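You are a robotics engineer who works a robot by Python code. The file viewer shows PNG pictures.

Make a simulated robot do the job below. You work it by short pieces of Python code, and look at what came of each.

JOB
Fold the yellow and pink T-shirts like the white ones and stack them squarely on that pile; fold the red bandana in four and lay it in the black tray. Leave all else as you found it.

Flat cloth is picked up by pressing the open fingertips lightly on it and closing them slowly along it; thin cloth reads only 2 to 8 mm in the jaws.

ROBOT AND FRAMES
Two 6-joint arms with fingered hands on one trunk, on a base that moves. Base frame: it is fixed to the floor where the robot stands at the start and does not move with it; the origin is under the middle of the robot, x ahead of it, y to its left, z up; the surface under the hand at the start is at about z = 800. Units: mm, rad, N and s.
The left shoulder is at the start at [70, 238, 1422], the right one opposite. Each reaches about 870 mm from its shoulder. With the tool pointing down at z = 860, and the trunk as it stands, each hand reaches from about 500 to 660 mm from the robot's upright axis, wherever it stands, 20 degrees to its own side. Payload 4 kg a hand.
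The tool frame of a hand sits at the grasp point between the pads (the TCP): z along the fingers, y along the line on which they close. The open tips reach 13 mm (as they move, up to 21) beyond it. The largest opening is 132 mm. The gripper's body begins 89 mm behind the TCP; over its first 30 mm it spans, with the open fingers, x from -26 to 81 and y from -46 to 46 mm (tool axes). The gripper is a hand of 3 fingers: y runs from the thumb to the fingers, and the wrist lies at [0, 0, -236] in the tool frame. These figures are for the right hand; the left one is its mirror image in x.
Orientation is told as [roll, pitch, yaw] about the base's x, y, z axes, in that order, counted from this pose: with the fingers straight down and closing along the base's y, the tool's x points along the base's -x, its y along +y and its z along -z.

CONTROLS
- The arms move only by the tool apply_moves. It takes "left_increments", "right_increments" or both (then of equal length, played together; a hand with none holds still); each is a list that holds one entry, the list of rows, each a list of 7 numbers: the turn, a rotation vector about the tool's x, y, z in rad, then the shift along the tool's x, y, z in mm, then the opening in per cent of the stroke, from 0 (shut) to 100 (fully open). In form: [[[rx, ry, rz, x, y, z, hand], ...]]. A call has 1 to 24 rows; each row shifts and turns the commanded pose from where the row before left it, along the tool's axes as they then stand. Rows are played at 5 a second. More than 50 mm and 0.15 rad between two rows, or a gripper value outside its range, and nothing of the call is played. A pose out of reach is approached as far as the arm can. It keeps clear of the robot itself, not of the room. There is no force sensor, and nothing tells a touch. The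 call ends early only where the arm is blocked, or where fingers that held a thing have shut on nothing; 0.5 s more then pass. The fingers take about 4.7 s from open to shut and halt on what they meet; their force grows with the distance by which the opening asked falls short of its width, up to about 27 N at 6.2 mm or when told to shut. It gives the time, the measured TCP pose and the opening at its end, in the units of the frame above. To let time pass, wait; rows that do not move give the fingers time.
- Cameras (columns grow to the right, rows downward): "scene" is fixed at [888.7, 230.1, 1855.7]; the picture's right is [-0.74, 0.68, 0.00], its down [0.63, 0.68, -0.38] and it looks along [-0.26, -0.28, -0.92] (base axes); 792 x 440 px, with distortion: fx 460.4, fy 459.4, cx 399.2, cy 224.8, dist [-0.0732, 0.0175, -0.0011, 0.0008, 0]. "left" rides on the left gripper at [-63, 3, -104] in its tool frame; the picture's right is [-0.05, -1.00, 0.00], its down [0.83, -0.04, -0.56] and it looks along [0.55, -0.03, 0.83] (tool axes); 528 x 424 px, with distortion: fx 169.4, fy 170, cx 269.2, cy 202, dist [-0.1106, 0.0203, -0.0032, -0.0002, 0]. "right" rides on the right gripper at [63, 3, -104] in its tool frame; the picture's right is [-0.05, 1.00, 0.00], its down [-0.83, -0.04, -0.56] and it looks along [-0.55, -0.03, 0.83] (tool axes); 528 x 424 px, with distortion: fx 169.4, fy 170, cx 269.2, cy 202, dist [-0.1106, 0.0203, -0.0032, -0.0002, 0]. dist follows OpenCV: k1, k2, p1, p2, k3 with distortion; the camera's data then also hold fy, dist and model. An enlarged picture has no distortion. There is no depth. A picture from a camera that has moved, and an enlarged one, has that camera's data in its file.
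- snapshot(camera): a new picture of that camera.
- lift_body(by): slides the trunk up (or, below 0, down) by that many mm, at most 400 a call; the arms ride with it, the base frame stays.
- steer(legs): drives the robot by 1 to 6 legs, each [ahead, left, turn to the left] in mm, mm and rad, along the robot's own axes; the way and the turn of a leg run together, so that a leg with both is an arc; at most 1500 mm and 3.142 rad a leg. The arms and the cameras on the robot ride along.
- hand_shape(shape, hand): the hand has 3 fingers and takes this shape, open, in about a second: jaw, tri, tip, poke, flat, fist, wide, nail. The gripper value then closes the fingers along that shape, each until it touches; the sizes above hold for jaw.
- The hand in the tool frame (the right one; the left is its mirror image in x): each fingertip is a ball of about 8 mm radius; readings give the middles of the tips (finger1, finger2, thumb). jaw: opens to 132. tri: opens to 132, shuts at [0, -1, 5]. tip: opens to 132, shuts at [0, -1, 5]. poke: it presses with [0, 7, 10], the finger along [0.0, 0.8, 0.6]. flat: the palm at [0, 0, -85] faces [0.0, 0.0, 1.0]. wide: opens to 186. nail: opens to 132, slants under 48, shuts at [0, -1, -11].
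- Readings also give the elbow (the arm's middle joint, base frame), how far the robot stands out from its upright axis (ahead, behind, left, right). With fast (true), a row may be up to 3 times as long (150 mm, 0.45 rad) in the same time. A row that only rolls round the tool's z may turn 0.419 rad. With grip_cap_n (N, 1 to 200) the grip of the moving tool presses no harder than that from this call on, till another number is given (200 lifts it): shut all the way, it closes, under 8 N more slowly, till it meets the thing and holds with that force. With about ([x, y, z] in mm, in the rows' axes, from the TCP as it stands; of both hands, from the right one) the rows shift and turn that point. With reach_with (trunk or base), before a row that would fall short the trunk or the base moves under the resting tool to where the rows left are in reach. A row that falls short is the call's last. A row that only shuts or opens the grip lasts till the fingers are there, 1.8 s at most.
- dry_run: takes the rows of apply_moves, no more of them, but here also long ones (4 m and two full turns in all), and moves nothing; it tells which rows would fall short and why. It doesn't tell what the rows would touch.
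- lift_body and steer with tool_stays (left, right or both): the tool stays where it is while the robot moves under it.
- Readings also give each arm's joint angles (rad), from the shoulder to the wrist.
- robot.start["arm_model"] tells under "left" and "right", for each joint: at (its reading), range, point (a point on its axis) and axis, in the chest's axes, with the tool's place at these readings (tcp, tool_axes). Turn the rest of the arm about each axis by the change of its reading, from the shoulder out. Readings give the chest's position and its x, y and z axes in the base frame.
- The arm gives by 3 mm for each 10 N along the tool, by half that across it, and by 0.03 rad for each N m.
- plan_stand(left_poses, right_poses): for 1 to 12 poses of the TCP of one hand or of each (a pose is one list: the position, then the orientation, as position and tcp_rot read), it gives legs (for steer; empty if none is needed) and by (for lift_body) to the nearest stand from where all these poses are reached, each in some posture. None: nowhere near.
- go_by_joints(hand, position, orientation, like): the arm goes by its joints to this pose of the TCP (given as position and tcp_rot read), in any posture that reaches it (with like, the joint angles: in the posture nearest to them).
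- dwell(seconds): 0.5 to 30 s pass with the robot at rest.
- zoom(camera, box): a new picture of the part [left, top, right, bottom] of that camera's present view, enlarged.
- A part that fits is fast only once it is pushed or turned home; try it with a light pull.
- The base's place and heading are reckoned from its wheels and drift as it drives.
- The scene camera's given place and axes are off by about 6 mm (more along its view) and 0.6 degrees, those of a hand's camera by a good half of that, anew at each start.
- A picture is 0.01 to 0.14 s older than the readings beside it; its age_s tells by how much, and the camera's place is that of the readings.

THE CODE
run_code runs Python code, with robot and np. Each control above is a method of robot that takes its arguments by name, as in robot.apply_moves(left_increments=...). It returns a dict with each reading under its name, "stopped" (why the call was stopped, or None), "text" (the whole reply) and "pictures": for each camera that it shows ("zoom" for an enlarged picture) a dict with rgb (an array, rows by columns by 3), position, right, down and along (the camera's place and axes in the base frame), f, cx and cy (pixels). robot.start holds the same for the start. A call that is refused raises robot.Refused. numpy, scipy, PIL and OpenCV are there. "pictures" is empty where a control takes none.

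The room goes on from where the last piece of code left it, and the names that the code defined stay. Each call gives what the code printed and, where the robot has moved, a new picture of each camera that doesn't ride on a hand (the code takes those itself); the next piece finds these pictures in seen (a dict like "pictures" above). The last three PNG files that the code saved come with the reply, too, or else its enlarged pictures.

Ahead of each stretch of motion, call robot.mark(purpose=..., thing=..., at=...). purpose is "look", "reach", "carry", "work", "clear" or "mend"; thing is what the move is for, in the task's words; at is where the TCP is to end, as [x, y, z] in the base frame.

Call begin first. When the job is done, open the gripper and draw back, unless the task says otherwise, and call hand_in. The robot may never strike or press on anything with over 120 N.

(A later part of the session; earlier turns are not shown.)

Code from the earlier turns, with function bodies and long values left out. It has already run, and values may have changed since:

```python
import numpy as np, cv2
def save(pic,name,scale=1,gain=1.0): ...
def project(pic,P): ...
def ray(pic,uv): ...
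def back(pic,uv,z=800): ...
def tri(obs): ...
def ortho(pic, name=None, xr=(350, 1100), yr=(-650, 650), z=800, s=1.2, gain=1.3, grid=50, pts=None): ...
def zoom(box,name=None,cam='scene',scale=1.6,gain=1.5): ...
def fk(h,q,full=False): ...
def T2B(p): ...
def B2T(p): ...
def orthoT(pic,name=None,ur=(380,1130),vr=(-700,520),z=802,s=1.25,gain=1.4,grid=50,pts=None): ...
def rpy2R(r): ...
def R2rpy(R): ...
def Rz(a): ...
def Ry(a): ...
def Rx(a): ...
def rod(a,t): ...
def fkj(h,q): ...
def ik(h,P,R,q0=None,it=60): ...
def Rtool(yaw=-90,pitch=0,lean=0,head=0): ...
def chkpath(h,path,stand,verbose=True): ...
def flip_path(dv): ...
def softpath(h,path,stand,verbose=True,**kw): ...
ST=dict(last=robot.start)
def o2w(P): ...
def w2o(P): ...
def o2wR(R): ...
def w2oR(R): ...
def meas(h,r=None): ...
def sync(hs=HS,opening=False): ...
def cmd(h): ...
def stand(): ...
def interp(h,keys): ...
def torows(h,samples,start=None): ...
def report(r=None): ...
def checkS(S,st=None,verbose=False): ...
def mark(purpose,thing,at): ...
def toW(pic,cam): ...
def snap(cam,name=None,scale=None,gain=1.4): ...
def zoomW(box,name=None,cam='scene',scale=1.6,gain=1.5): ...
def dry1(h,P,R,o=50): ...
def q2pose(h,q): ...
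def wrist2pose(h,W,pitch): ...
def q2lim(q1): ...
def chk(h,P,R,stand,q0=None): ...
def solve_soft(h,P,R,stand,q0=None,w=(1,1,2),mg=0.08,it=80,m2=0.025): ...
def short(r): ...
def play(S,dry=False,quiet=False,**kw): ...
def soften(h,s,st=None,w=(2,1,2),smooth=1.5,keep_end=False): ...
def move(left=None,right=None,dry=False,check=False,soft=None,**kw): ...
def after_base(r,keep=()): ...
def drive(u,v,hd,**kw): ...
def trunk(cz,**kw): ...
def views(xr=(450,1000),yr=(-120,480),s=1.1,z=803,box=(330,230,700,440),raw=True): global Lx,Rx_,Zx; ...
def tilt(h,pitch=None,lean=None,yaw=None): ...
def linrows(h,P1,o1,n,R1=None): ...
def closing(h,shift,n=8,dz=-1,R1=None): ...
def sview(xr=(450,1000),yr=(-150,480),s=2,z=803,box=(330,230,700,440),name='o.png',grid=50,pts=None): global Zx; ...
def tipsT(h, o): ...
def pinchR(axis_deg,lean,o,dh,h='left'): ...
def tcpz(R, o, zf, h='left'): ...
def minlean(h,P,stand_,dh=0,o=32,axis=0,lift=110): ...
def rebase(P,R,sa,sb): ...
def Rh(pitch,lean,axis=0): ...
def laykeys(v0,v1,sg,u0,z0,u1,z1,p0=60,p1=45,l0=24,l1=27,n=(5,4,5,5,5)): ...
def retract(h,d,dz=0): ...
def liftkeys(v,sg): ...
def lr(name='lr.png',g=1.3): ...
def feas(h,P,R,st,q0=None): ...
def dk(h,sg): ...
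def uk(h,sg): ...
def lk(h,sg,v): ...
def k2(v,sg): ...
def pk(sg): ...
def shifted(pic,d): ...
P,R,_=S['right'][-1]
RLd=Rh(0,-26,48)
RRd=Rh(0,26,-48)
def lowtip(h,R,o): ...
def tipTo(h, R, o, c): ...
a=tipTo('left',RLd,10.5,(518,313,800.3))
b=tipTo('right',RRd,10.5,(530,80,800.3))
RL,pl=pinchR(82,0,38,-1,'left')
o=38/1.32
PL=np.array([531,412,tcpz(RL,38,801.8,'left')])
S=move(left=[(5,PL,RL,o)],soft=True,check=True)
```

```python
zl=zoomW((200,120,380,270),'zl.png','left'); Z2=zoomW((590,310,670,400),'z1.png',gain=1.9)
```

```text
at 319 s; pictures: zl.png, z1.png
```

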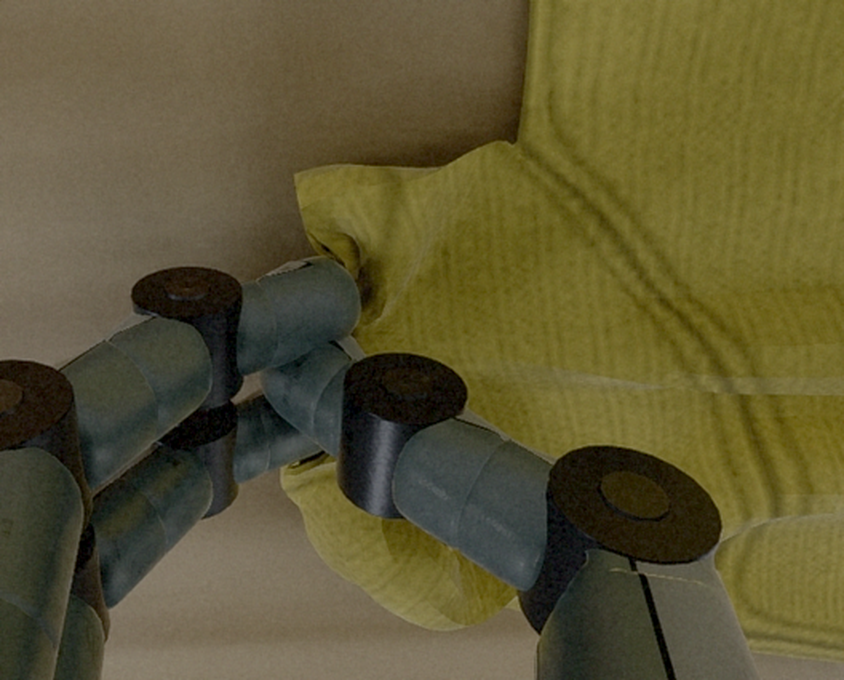

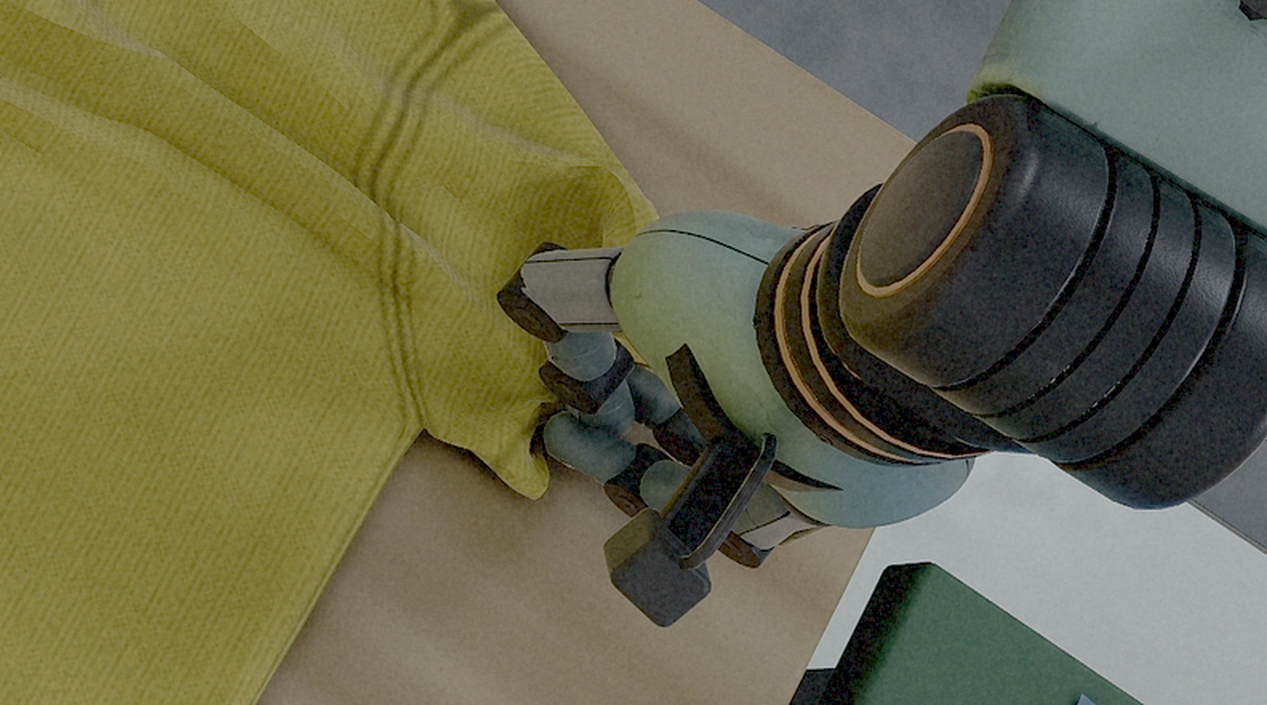

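```python
mark('work','yellow T-shirt',(541,197,832))
S=move(left=[(5,(532,385,850),Rh(3,0,84),0)],soft=True,check=True); play(S)
zl=zoomW((200,120,400,290),'zl.png','left'); Z2=zoomW((570,300,670,400),'z1.png',gain=1.9)
```

```text
left rows 5 max step 12.1 0.015 max dq 0.04 margin (np.float64(0.28), 4, [0.29, 0.12, 0.0, 1.31, 0.06, -1.59, 1.43])
l [531.3 385.3 849.7] err [-0.7  0.3 -0.3] rot [-0.  0. -0.] open 0.0 tips [[-12.7, 0.6, 2.2], [11.9, 2.5, 2.7], [-0.3, 1.9, -1.1]]
r [499.8 -69.4 905.3] err [-0.2  0.6  0.3] rot [-0.  0. -0.] open 36.5 tips [[12.0, 27.3, 6.1], [-11.8, 27.4, 5.2], [0.4, -28.1, 3.9]]
stand [  27.    83.1    0.3 1401.9] t 320.4 stopped None
at 321 s; pictures: scene, zl.png, z1.png
```

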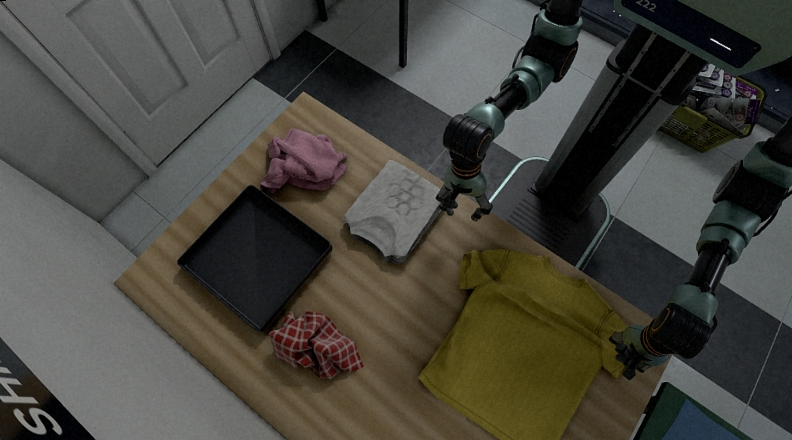

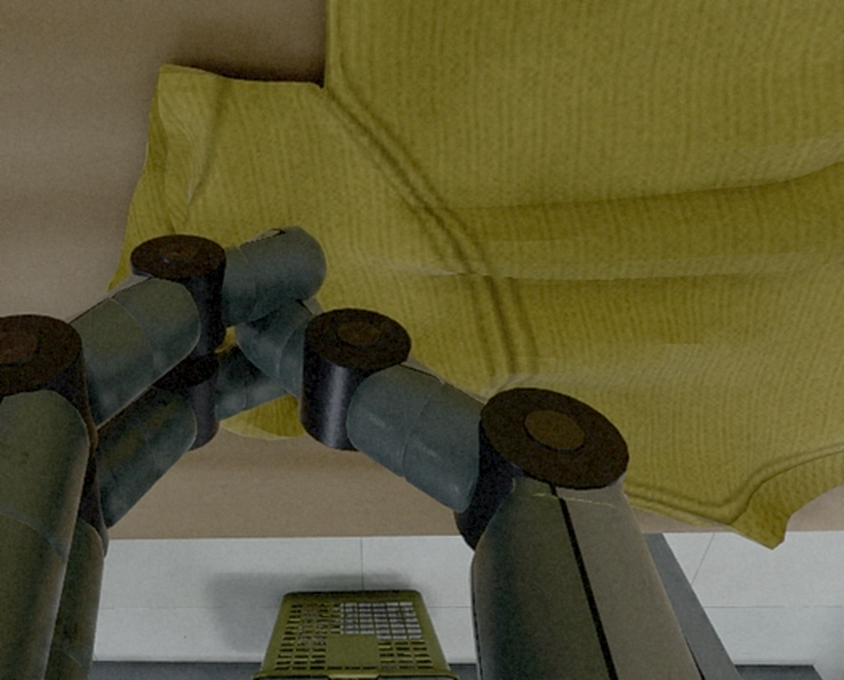

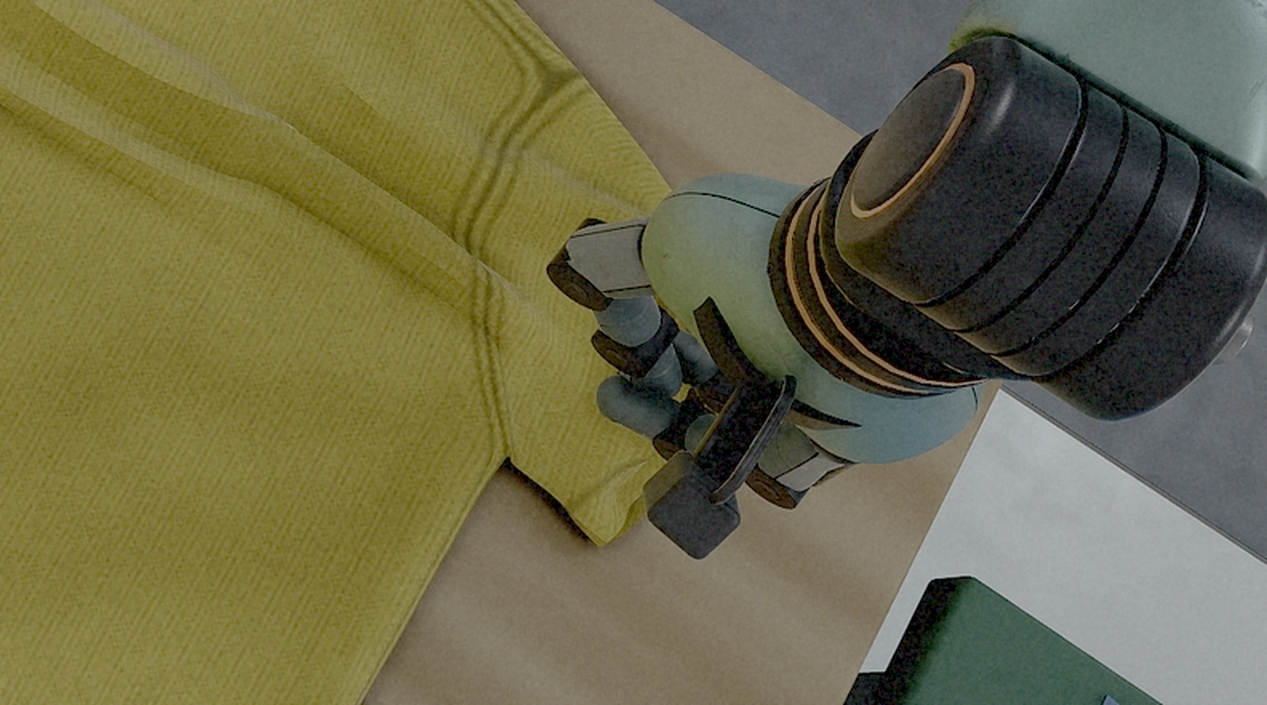

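```python
mark('mend','yellow T-shirt',(527,394,812))
RL,pl=pinchR(80,0,40,0,'left'); o=40/1.32
PL=np.array([527,394,tcpz(RL,40,801,'left')])
S=move(left=[(6,PL+[0,0,30],RL,o),(1,PL+[0,0,24],RL,o),(4,PL,RL,o)],soft=True,check=True); play(S)
zl=zoomW((200,120,400,290),'zl.png','left')
S={'left':closing('left',(0,0),9,dz=-1.5)}; play(S)
zl=zoomW((200,120,400,290),'zl2.png','left')
```

```text
left rows 11 max step 7.3 0.017 max dq 0.03 margin (np.float64(0.28), 0, [0.29, 0.12, 0.0, 1.31, 0.07, -1.59, 1.42])
l [527.  394.  815.5] err [-0.  -0.   2.1] rot [-0.   -0.01  0.  ] open 38.9 tips [[-11.5, 28.3, 6.5], [11.4, 28.4, 5.7], [0.3, -28.0, 4.1]]
r [499.3 -69.5 905.4] err [-0.7  0.5  0.4] rot [-0.  0. -0.] open 36.5 tips [[12.0, 27.3, 6.1], [-11.8, 27.4, 5.2], [0.4, -28.1, 3.9]]
stand [  27.    83.1    0.3 1402. ] t 323.1 stopped None
l [527.1 394.5 812.7] err [0.1 0.5 0.8] rot [-0. -0.  0.] open 7.8 tips [[-11.2, 6.7, 2.9], [11.1, 7.9, 3.7], [0.9, -6.1, 0.8]]
r [499.6 -69.5 905.3] err [-0.4  0.5  0.3] rot [-0.  0. -0.] open 36.5 tips [[12.0, 27.3, 6.1], [-11.8, 27.4, 5.2], [0.4, -28.1, 3.9]]
stand [  27.    83.1    0.3 1402. ] t 326.4 stopped None
at 326 s; pictures: scene, zl.png, zl2.png
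```

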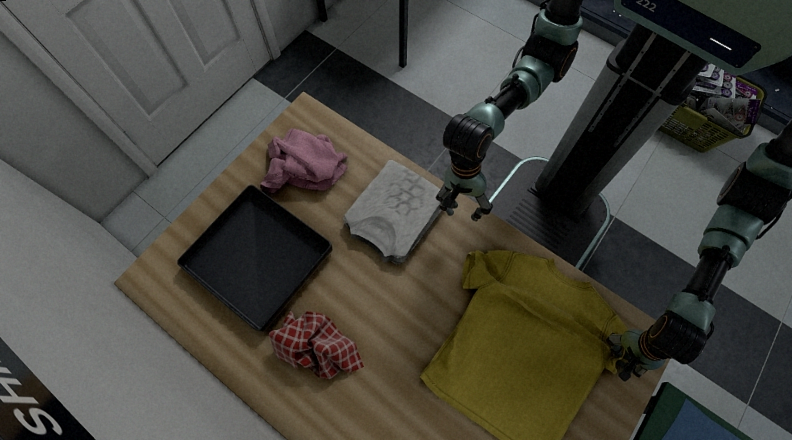

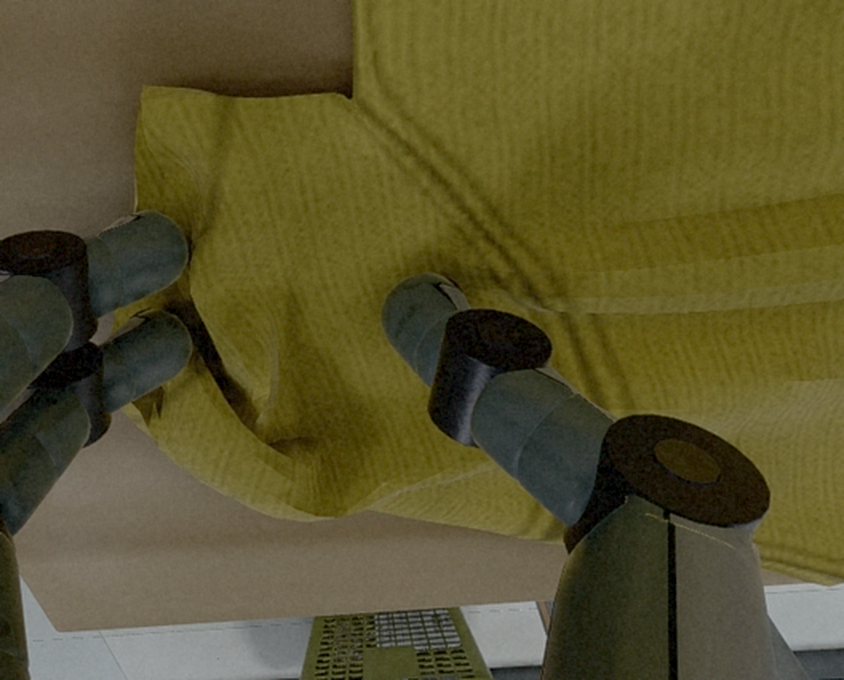

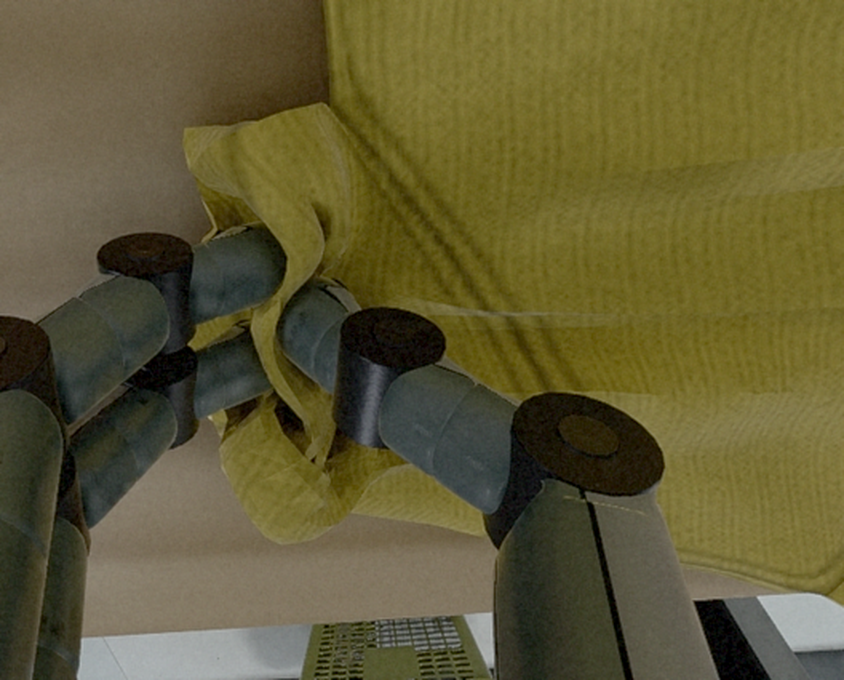

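```python
Zx=zoomW((400,220,680,440),'z1.png')
ortho(Zx,'o.png',xr=(400,880),yr=(-40,460),z=806,s=2,gain=1.5)
```

```text
at 326 s; pictures: z1.png, o.png
```

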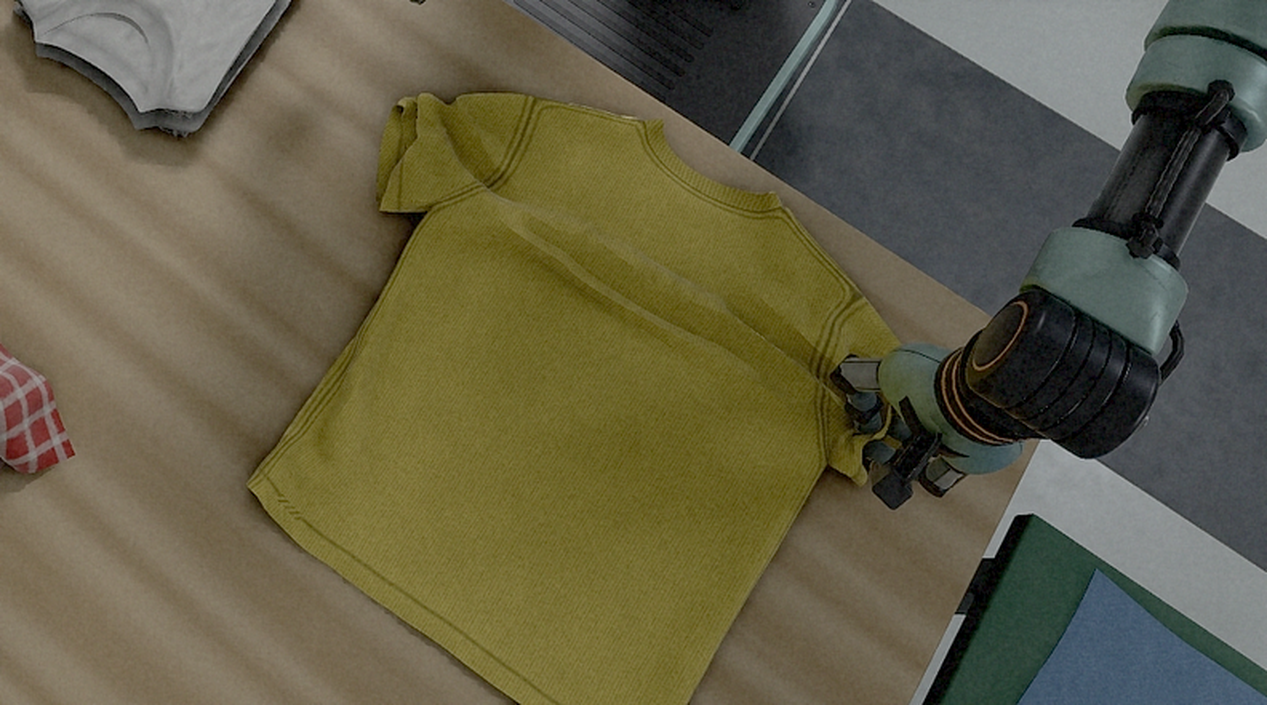

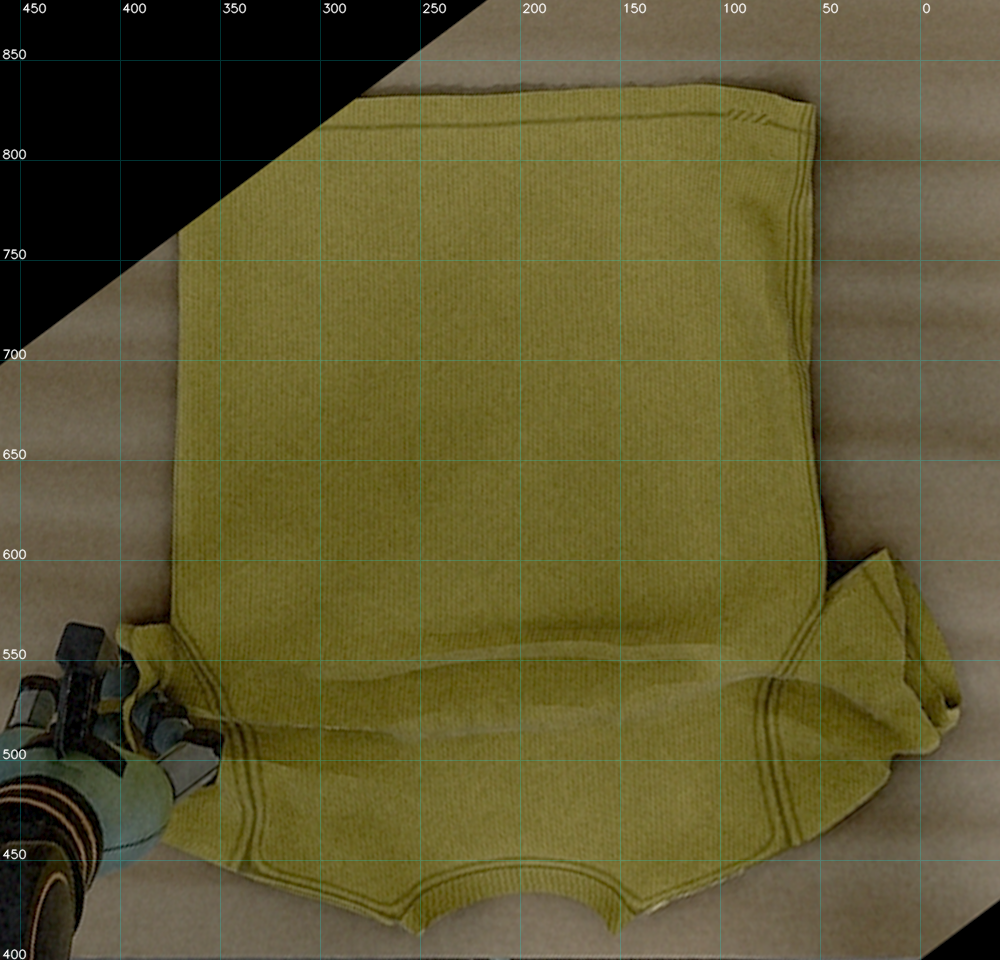

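```python
mark('work','yellow T-shirt',(532,221,833))
S=move(left=[(4,(527,372,850),Rh(3,0,84),0),(5,(528,305,882),Rh(6,-3,88),0),(4,(530,250,864),Rh(9,-5,92),0),(4,(532,221,834),Rh(10,-5,95),0)],soft=True,check=True)
P,R,_=S['left'][-1]; print(R[:,2]); play(S)
views(xr=(400,900),yr=(-50,450),s=1.35,z=810,box=(400,220,660,440))
```

```text
left rows 17 max step 16.6 0.088 max dq 0.18 margin (np.float64(0.01), 12, [0.46, -0.18, 0.0, 1.07, -0.2, -1.74, 1.71])
[-0.32  0.13 -0.94]
l [532.5 221.2 833.8] err [ 0.5  0.2 -0.2] rot [ 0. -0.  0.] open 7.6 tips [[-11.2, 6.7, 2.9], [11.1, 7.9, 3.7], [0.9, -6.1, 0.8]]
r [499.8 -69.7 905.3] err [-0.2  0.3  0.3] rot [-0.  0. -0.] open 36.5 tips [[12.0, 27.3, 6.1], [-11.8, 27.4, 5.2], [0.4, -28.1, 3.9]]
stand [  27.    83.1    0.3 1402. ] t 330.2 stopped None
at 330 s; pictures: scene, l.png, z1.png, o.png
```

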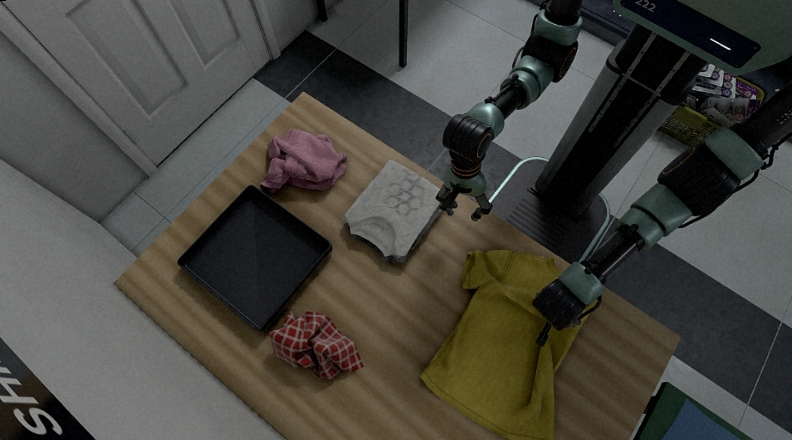

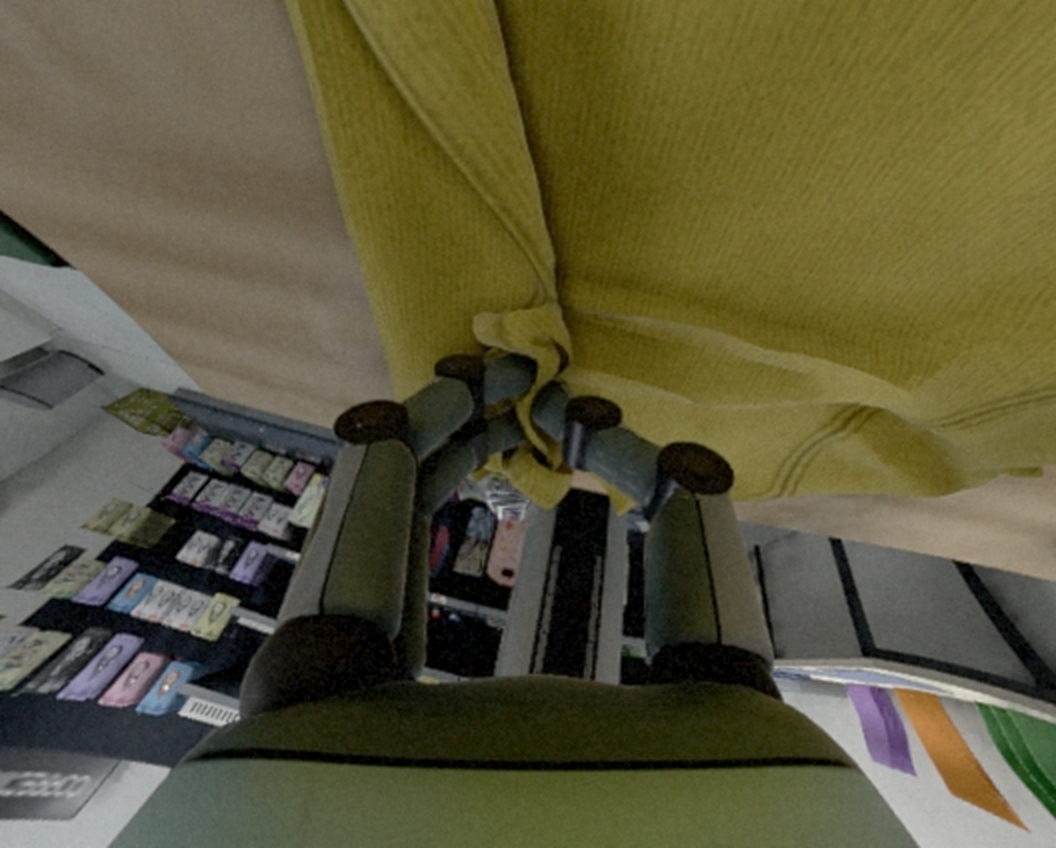

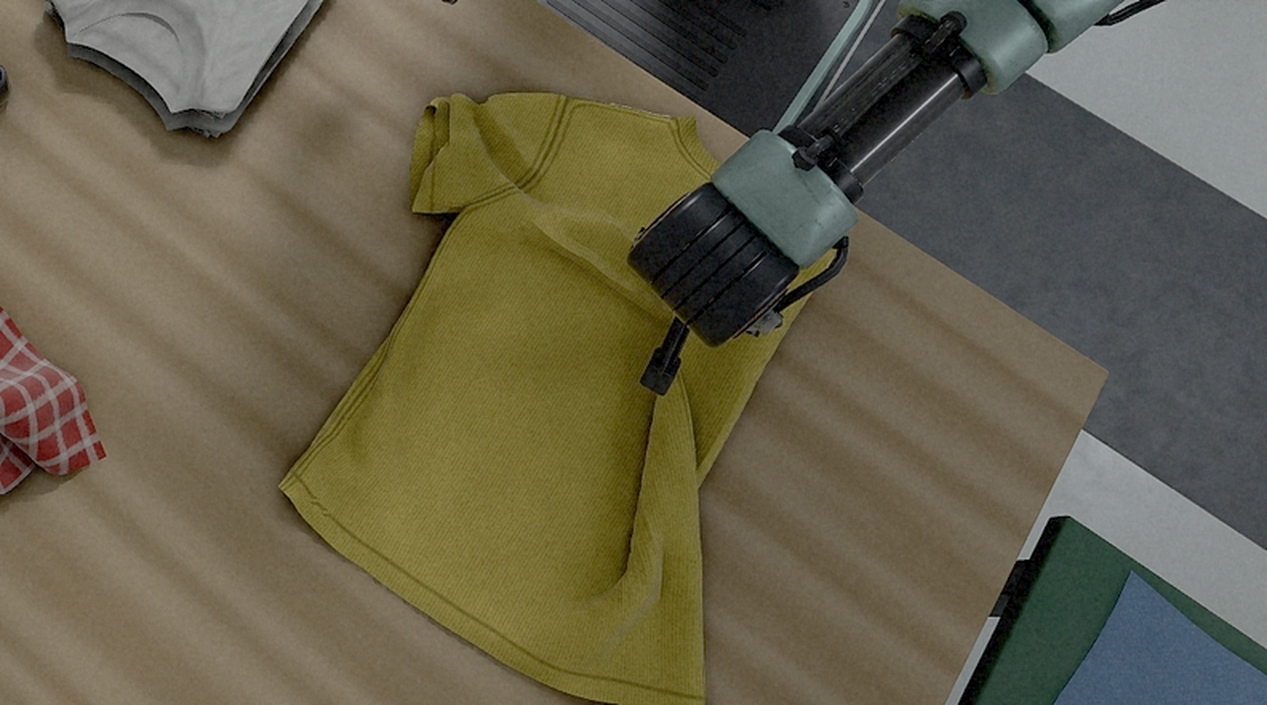

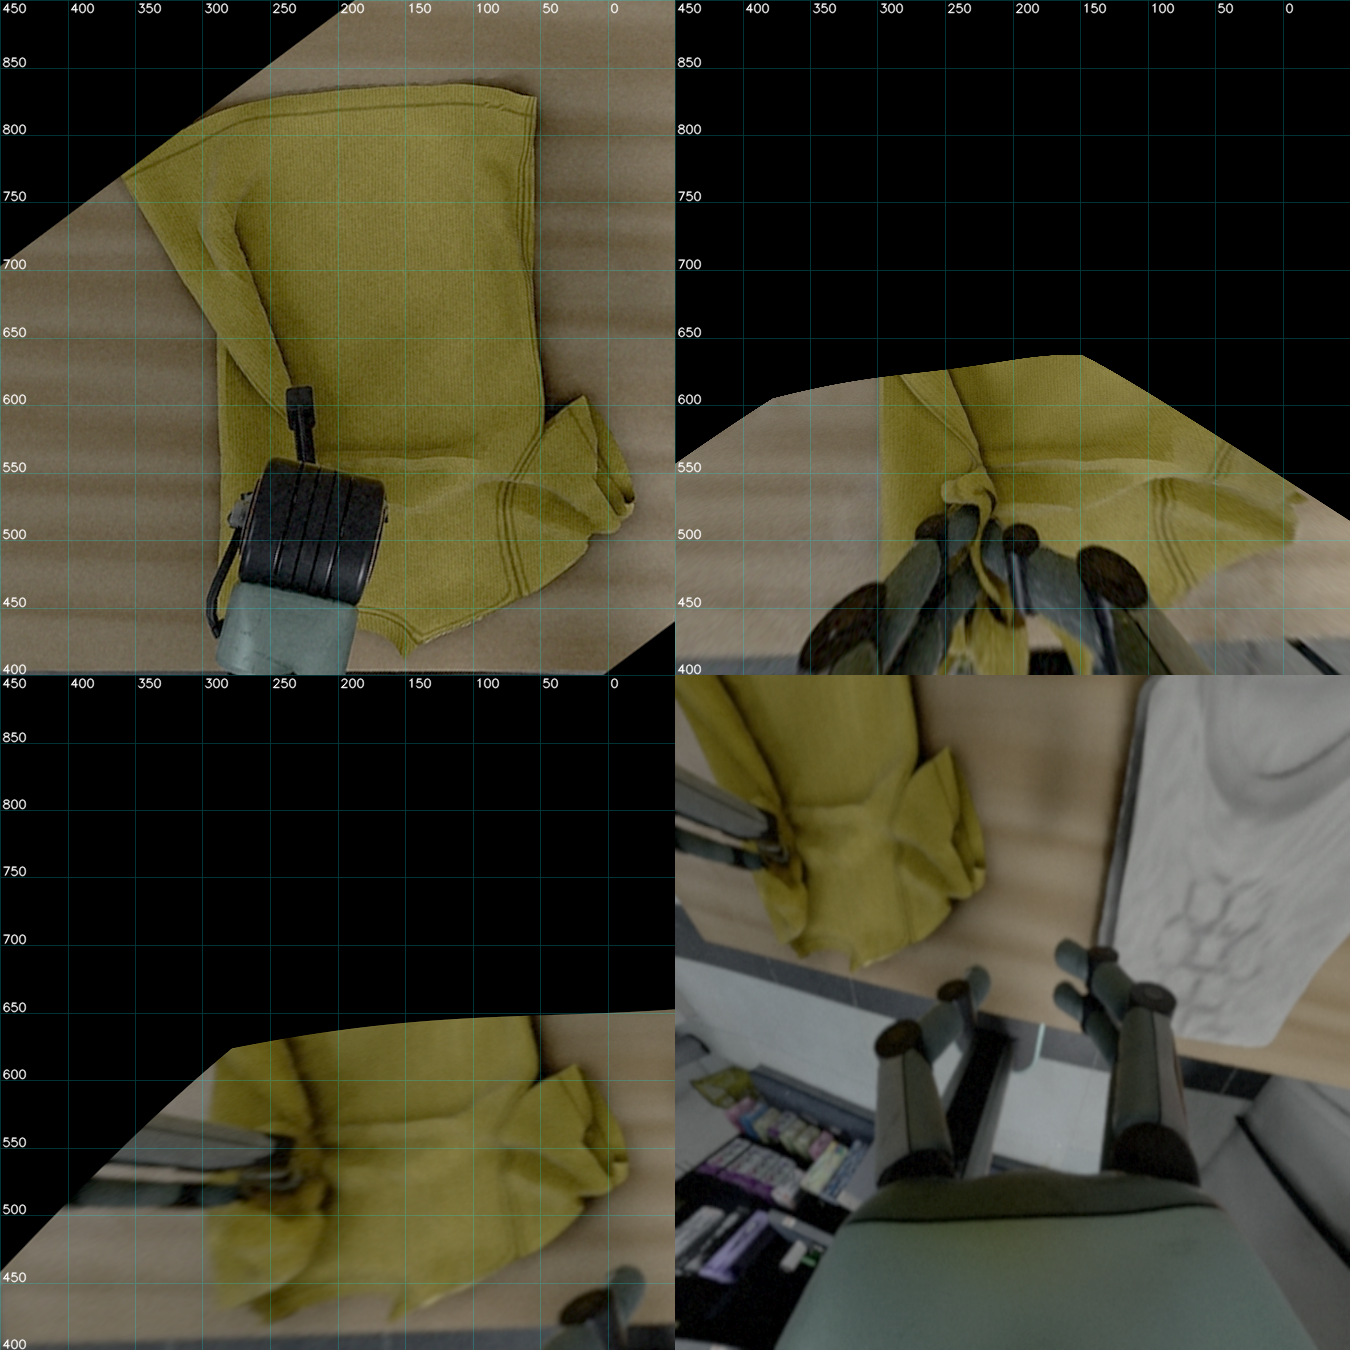

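```python
mark('clear','yellow T-shirt',(560,250,905))
S=move(left=[(4,(532,212,838),Rh(4,-5,95),24),(4,(534,172,842),Rh(-16,-5,92),24),(4,(540,185,905),Rh(-18,-8,88),26)],soft=True,check=True); play(S)
drive(27,330,0.3)
RR,pr=pinchR(-80,0,40,0,'right'); o=40/1.32
mark('reach','yellow T-shirt',(535,32,814))
S=move(left=[(8,(560,520,930),Rh(-5,-8,80),26)],right=[(8,(537,36,870),RR,o)],soft=True,check=True); play(S)
views(xr=(400,900),yr=(-50,450),s=1.35,z=810,box=(400,220,660,440))
```

```text
left rows 12 max step 21.3 0.128 max dq 0.41 margin (np.float64(-0.01), 0, [0.88, -0.2, 0.0, 0.19, -0.17, -1.46, 1.92])
l [540.1 185.5 904.8] err [ 0.1  0.5 -0.2] rot [ 0. -0.  0.] open 31.6 tips [[-12.3, 25.2, 5.7], [12.1, 24.8, 6.2], [-0.1, -26.1, 4.6]]
r [499.9 -69.7 905.3] err [-0.1  0.3  0.3] rot [-0.  0. -0.] open 36.5 tips [[12.0, 27.3, 6.1], [-11.8, 27.4, 5.2], [0.4, -28.1, 3.9]]
stand [  27.    83.1    0.3 1401.9] t 333.2 stopped None
l [540.6 429.7 904.5] err [0. 0. 0.] rot [0. 0. 0.] open 31.6 tips [[-12.3, 25.2, 5.7], [12.1, 24.8, 6.2], [-0.1, -26.1, 4.6]]
r [500.  174.7 905.5] err [0. 0. 0.] rot [0. 0. 0.] open 36.5 tips [[12.0, 27.3, 6.1], [-11.8, 27.4, 5.2], [0.4, -28.1, 3.9]]
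stand [  30.2  330.8   -0.1 1401.9] t 335.4 stopped None
left rows 8 max step 15.7 0.054 max dq 0.04 margin (np.float64(0.04), 0, [0.25, -0.12, 0.0, 1.49, 0.25, -1.64, 1.59])
right rows 8 max step 24.2 0.037 max dq 0.06 margin (np.float64(0.06), 0, [0.12, -0.1, 0.0, 1.68, 0.06, -1.72, 1.41])
l [560.2 518.7 930.2] err [ 0.2 -1.3  0.2] rot [ 0. -0.  0.] open 31.6 tips [[-12.3, 25.2, 5.7], [12.1, 24.8, 6.2], [-0.1, -26.1, 4.6]]
r [537.2  34.3 870. ] err [ 0.2 -1.7  0. ] rot [0. 0. 0.] open 38.1 tips [[11.9, 28.3, 6.8], [-11.8, 27.4, 5.2], [0.2, -28.3, 3.9]]
stand [  30.2  330.8   -0.1 1401.9] t 337.4 stopped None
at 337 s; pictures: scene, l.png, z1.png, o.png
```

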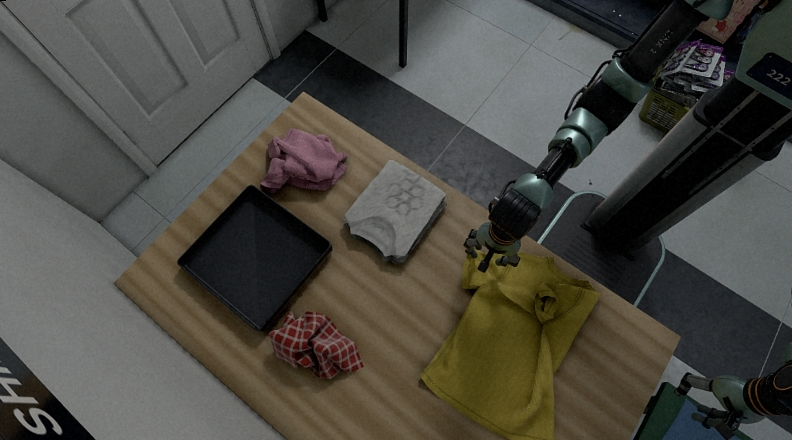

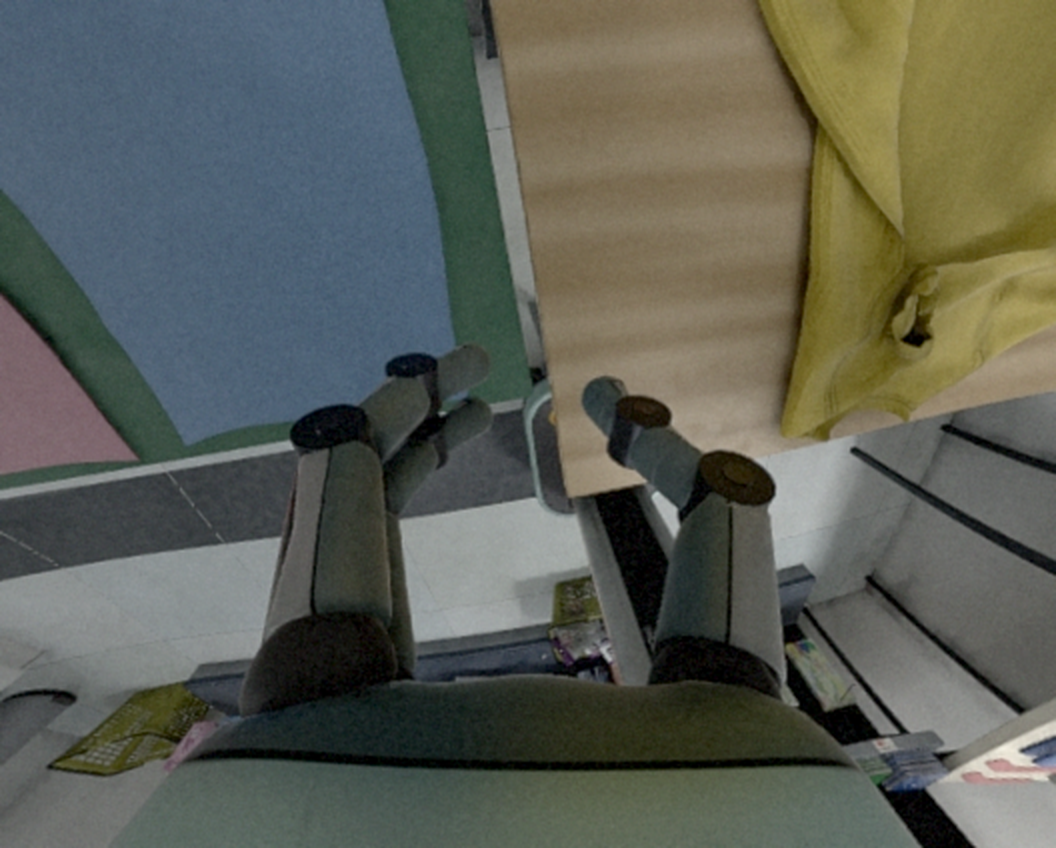

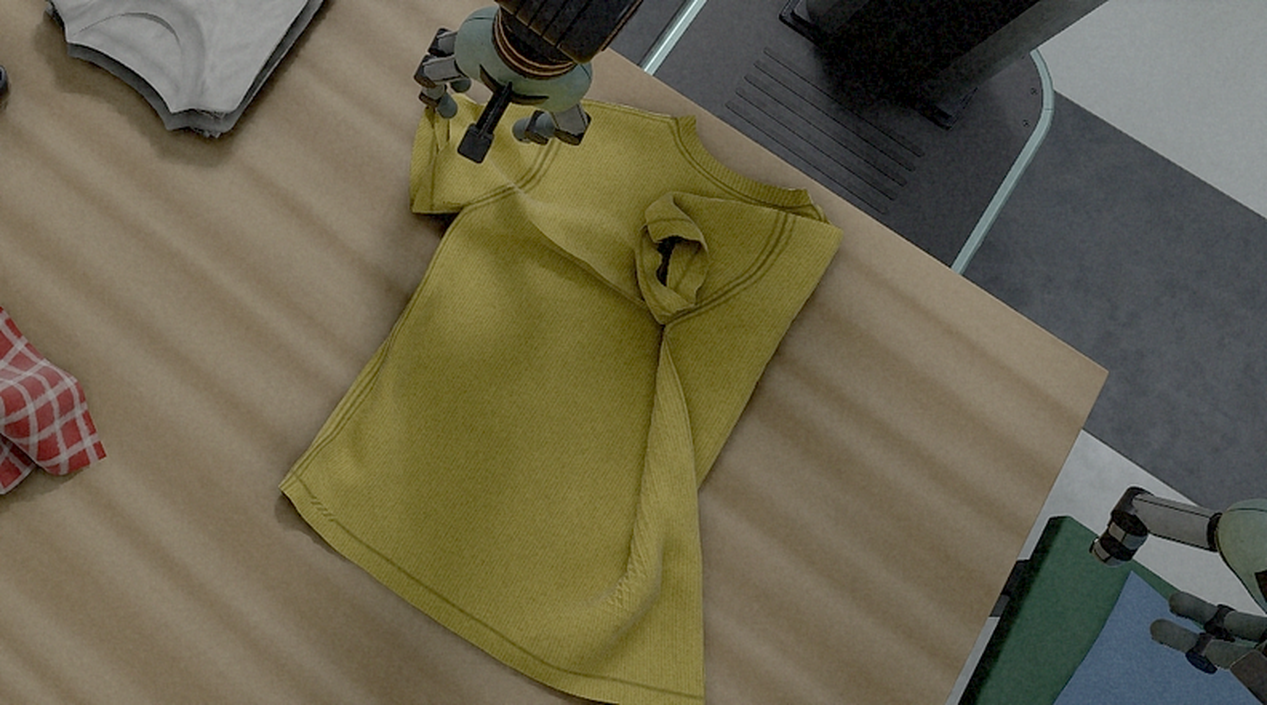

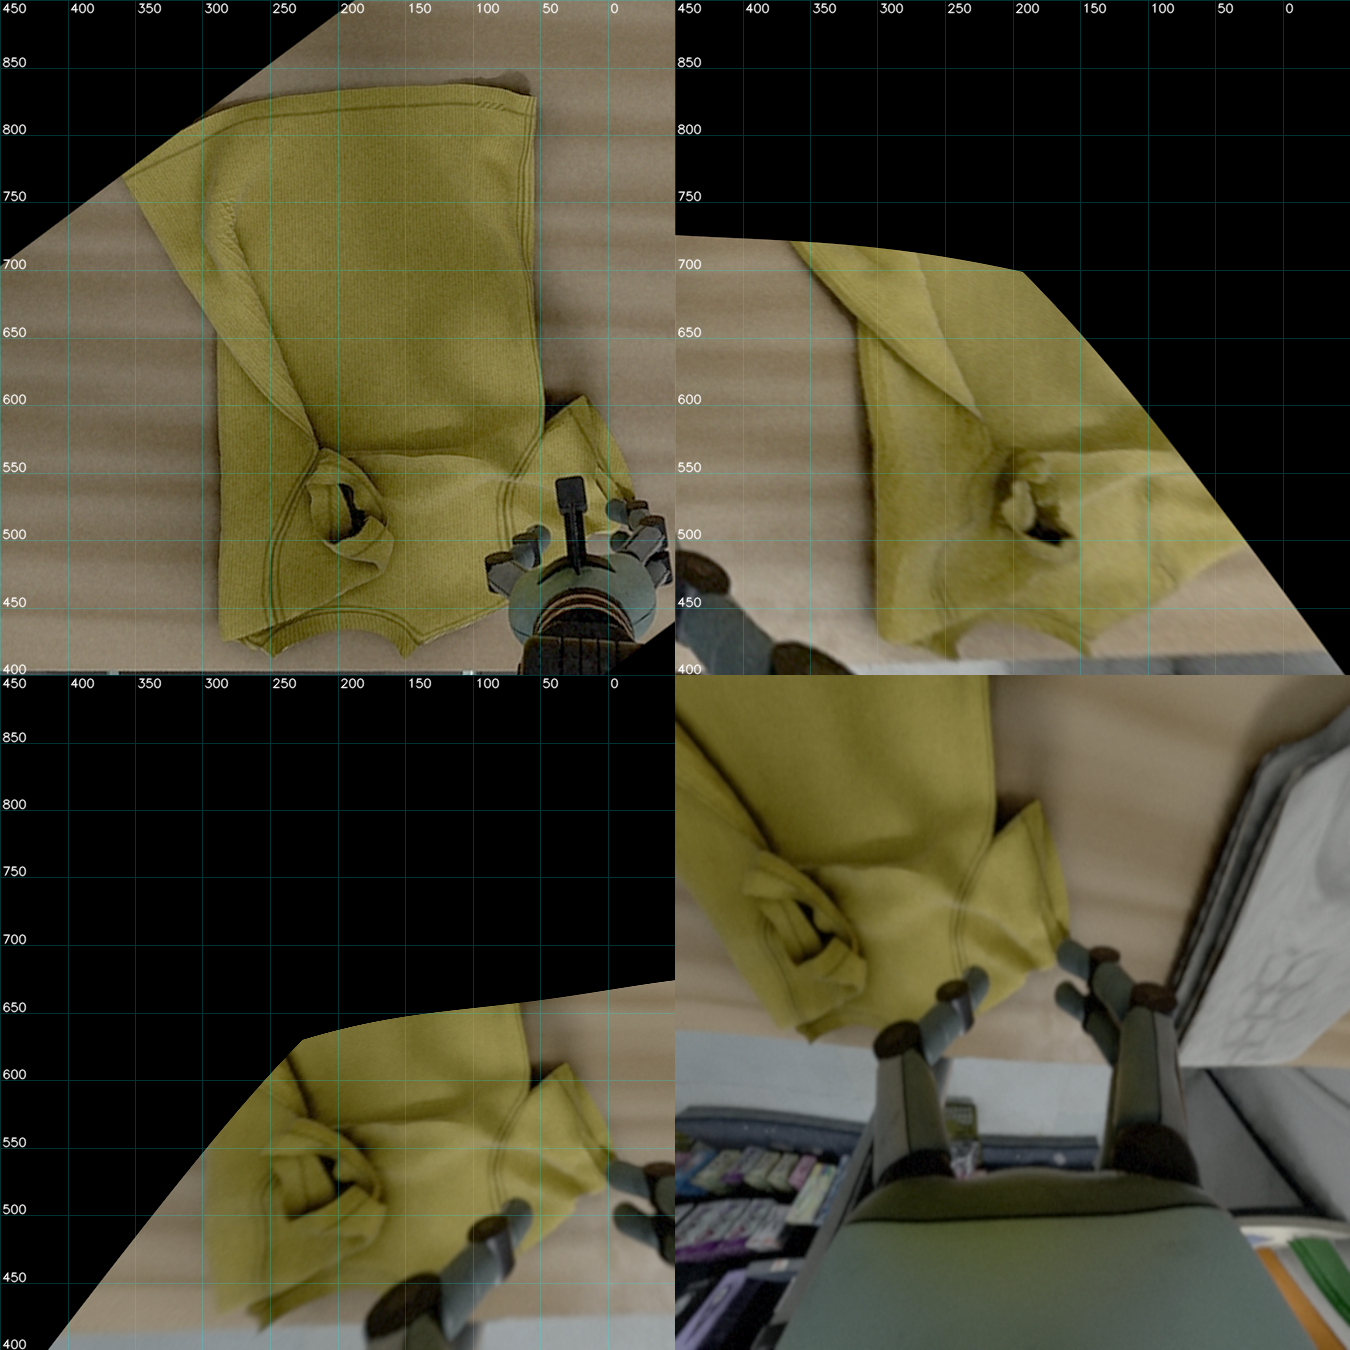

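```python
Rs=Rh(-20,4,-88)
a=tipTo('right',Rs,10,(520,248,815)); b=tipTo('right',Rs,10,(518,185,811)); c=tipTo('right',Rs,10,(518,138,806))
print(a,b,c)
mark('work','yellow T-shirt',c)
S=move(right=[(7,a+[0,-25,52],Rs,8),(4,a,Rs,8),(4,b,Rs,8),(4,c,Rs,8),(4,c+[8,-35,50],Rh(-10,2,-85),22),(4,(537,36,870),RR,o)],soft=True,check=True); play(S)
views(xr=(400,700),yr=(-30,330),s=1.9,z=810,box=(440,220,620,380))
```

```text
[531.25 258.78 833.08] [529.25 195.78 829.08] [529.25 148.78 824.08]
right rows 27 max step 37.1 0.083 max dq 0.08 margin (np.float64(0.02), 10, [0.3, -0.14, 0.0, 1.17, 0.31, -1.46, 1.55])
l [559.9 518.7 930.2] err [-0.1 -1.3  0.2] rot [ 0. -0.  0.] open 31.6 tips [[-12.3, 25.2, 5.7], [12.1, 24.8, 6.2], [-0.1, -26.1, 4.6]]
r [536.9  34.4 870.3] err [-0.1 -1.6  0.3] rot [ 0. -0.  0.] open 40.8 tips [[13.3, 27.5, 4.8], [-11.6, 28.5, 5.0], [0.6, -28.3, 3.7]]
stand [  30.2  330.9   -0.1 1401.9] t 344.0 stopped None
at 344 s; pictures: scene, l.png, z1.png, o.png
```

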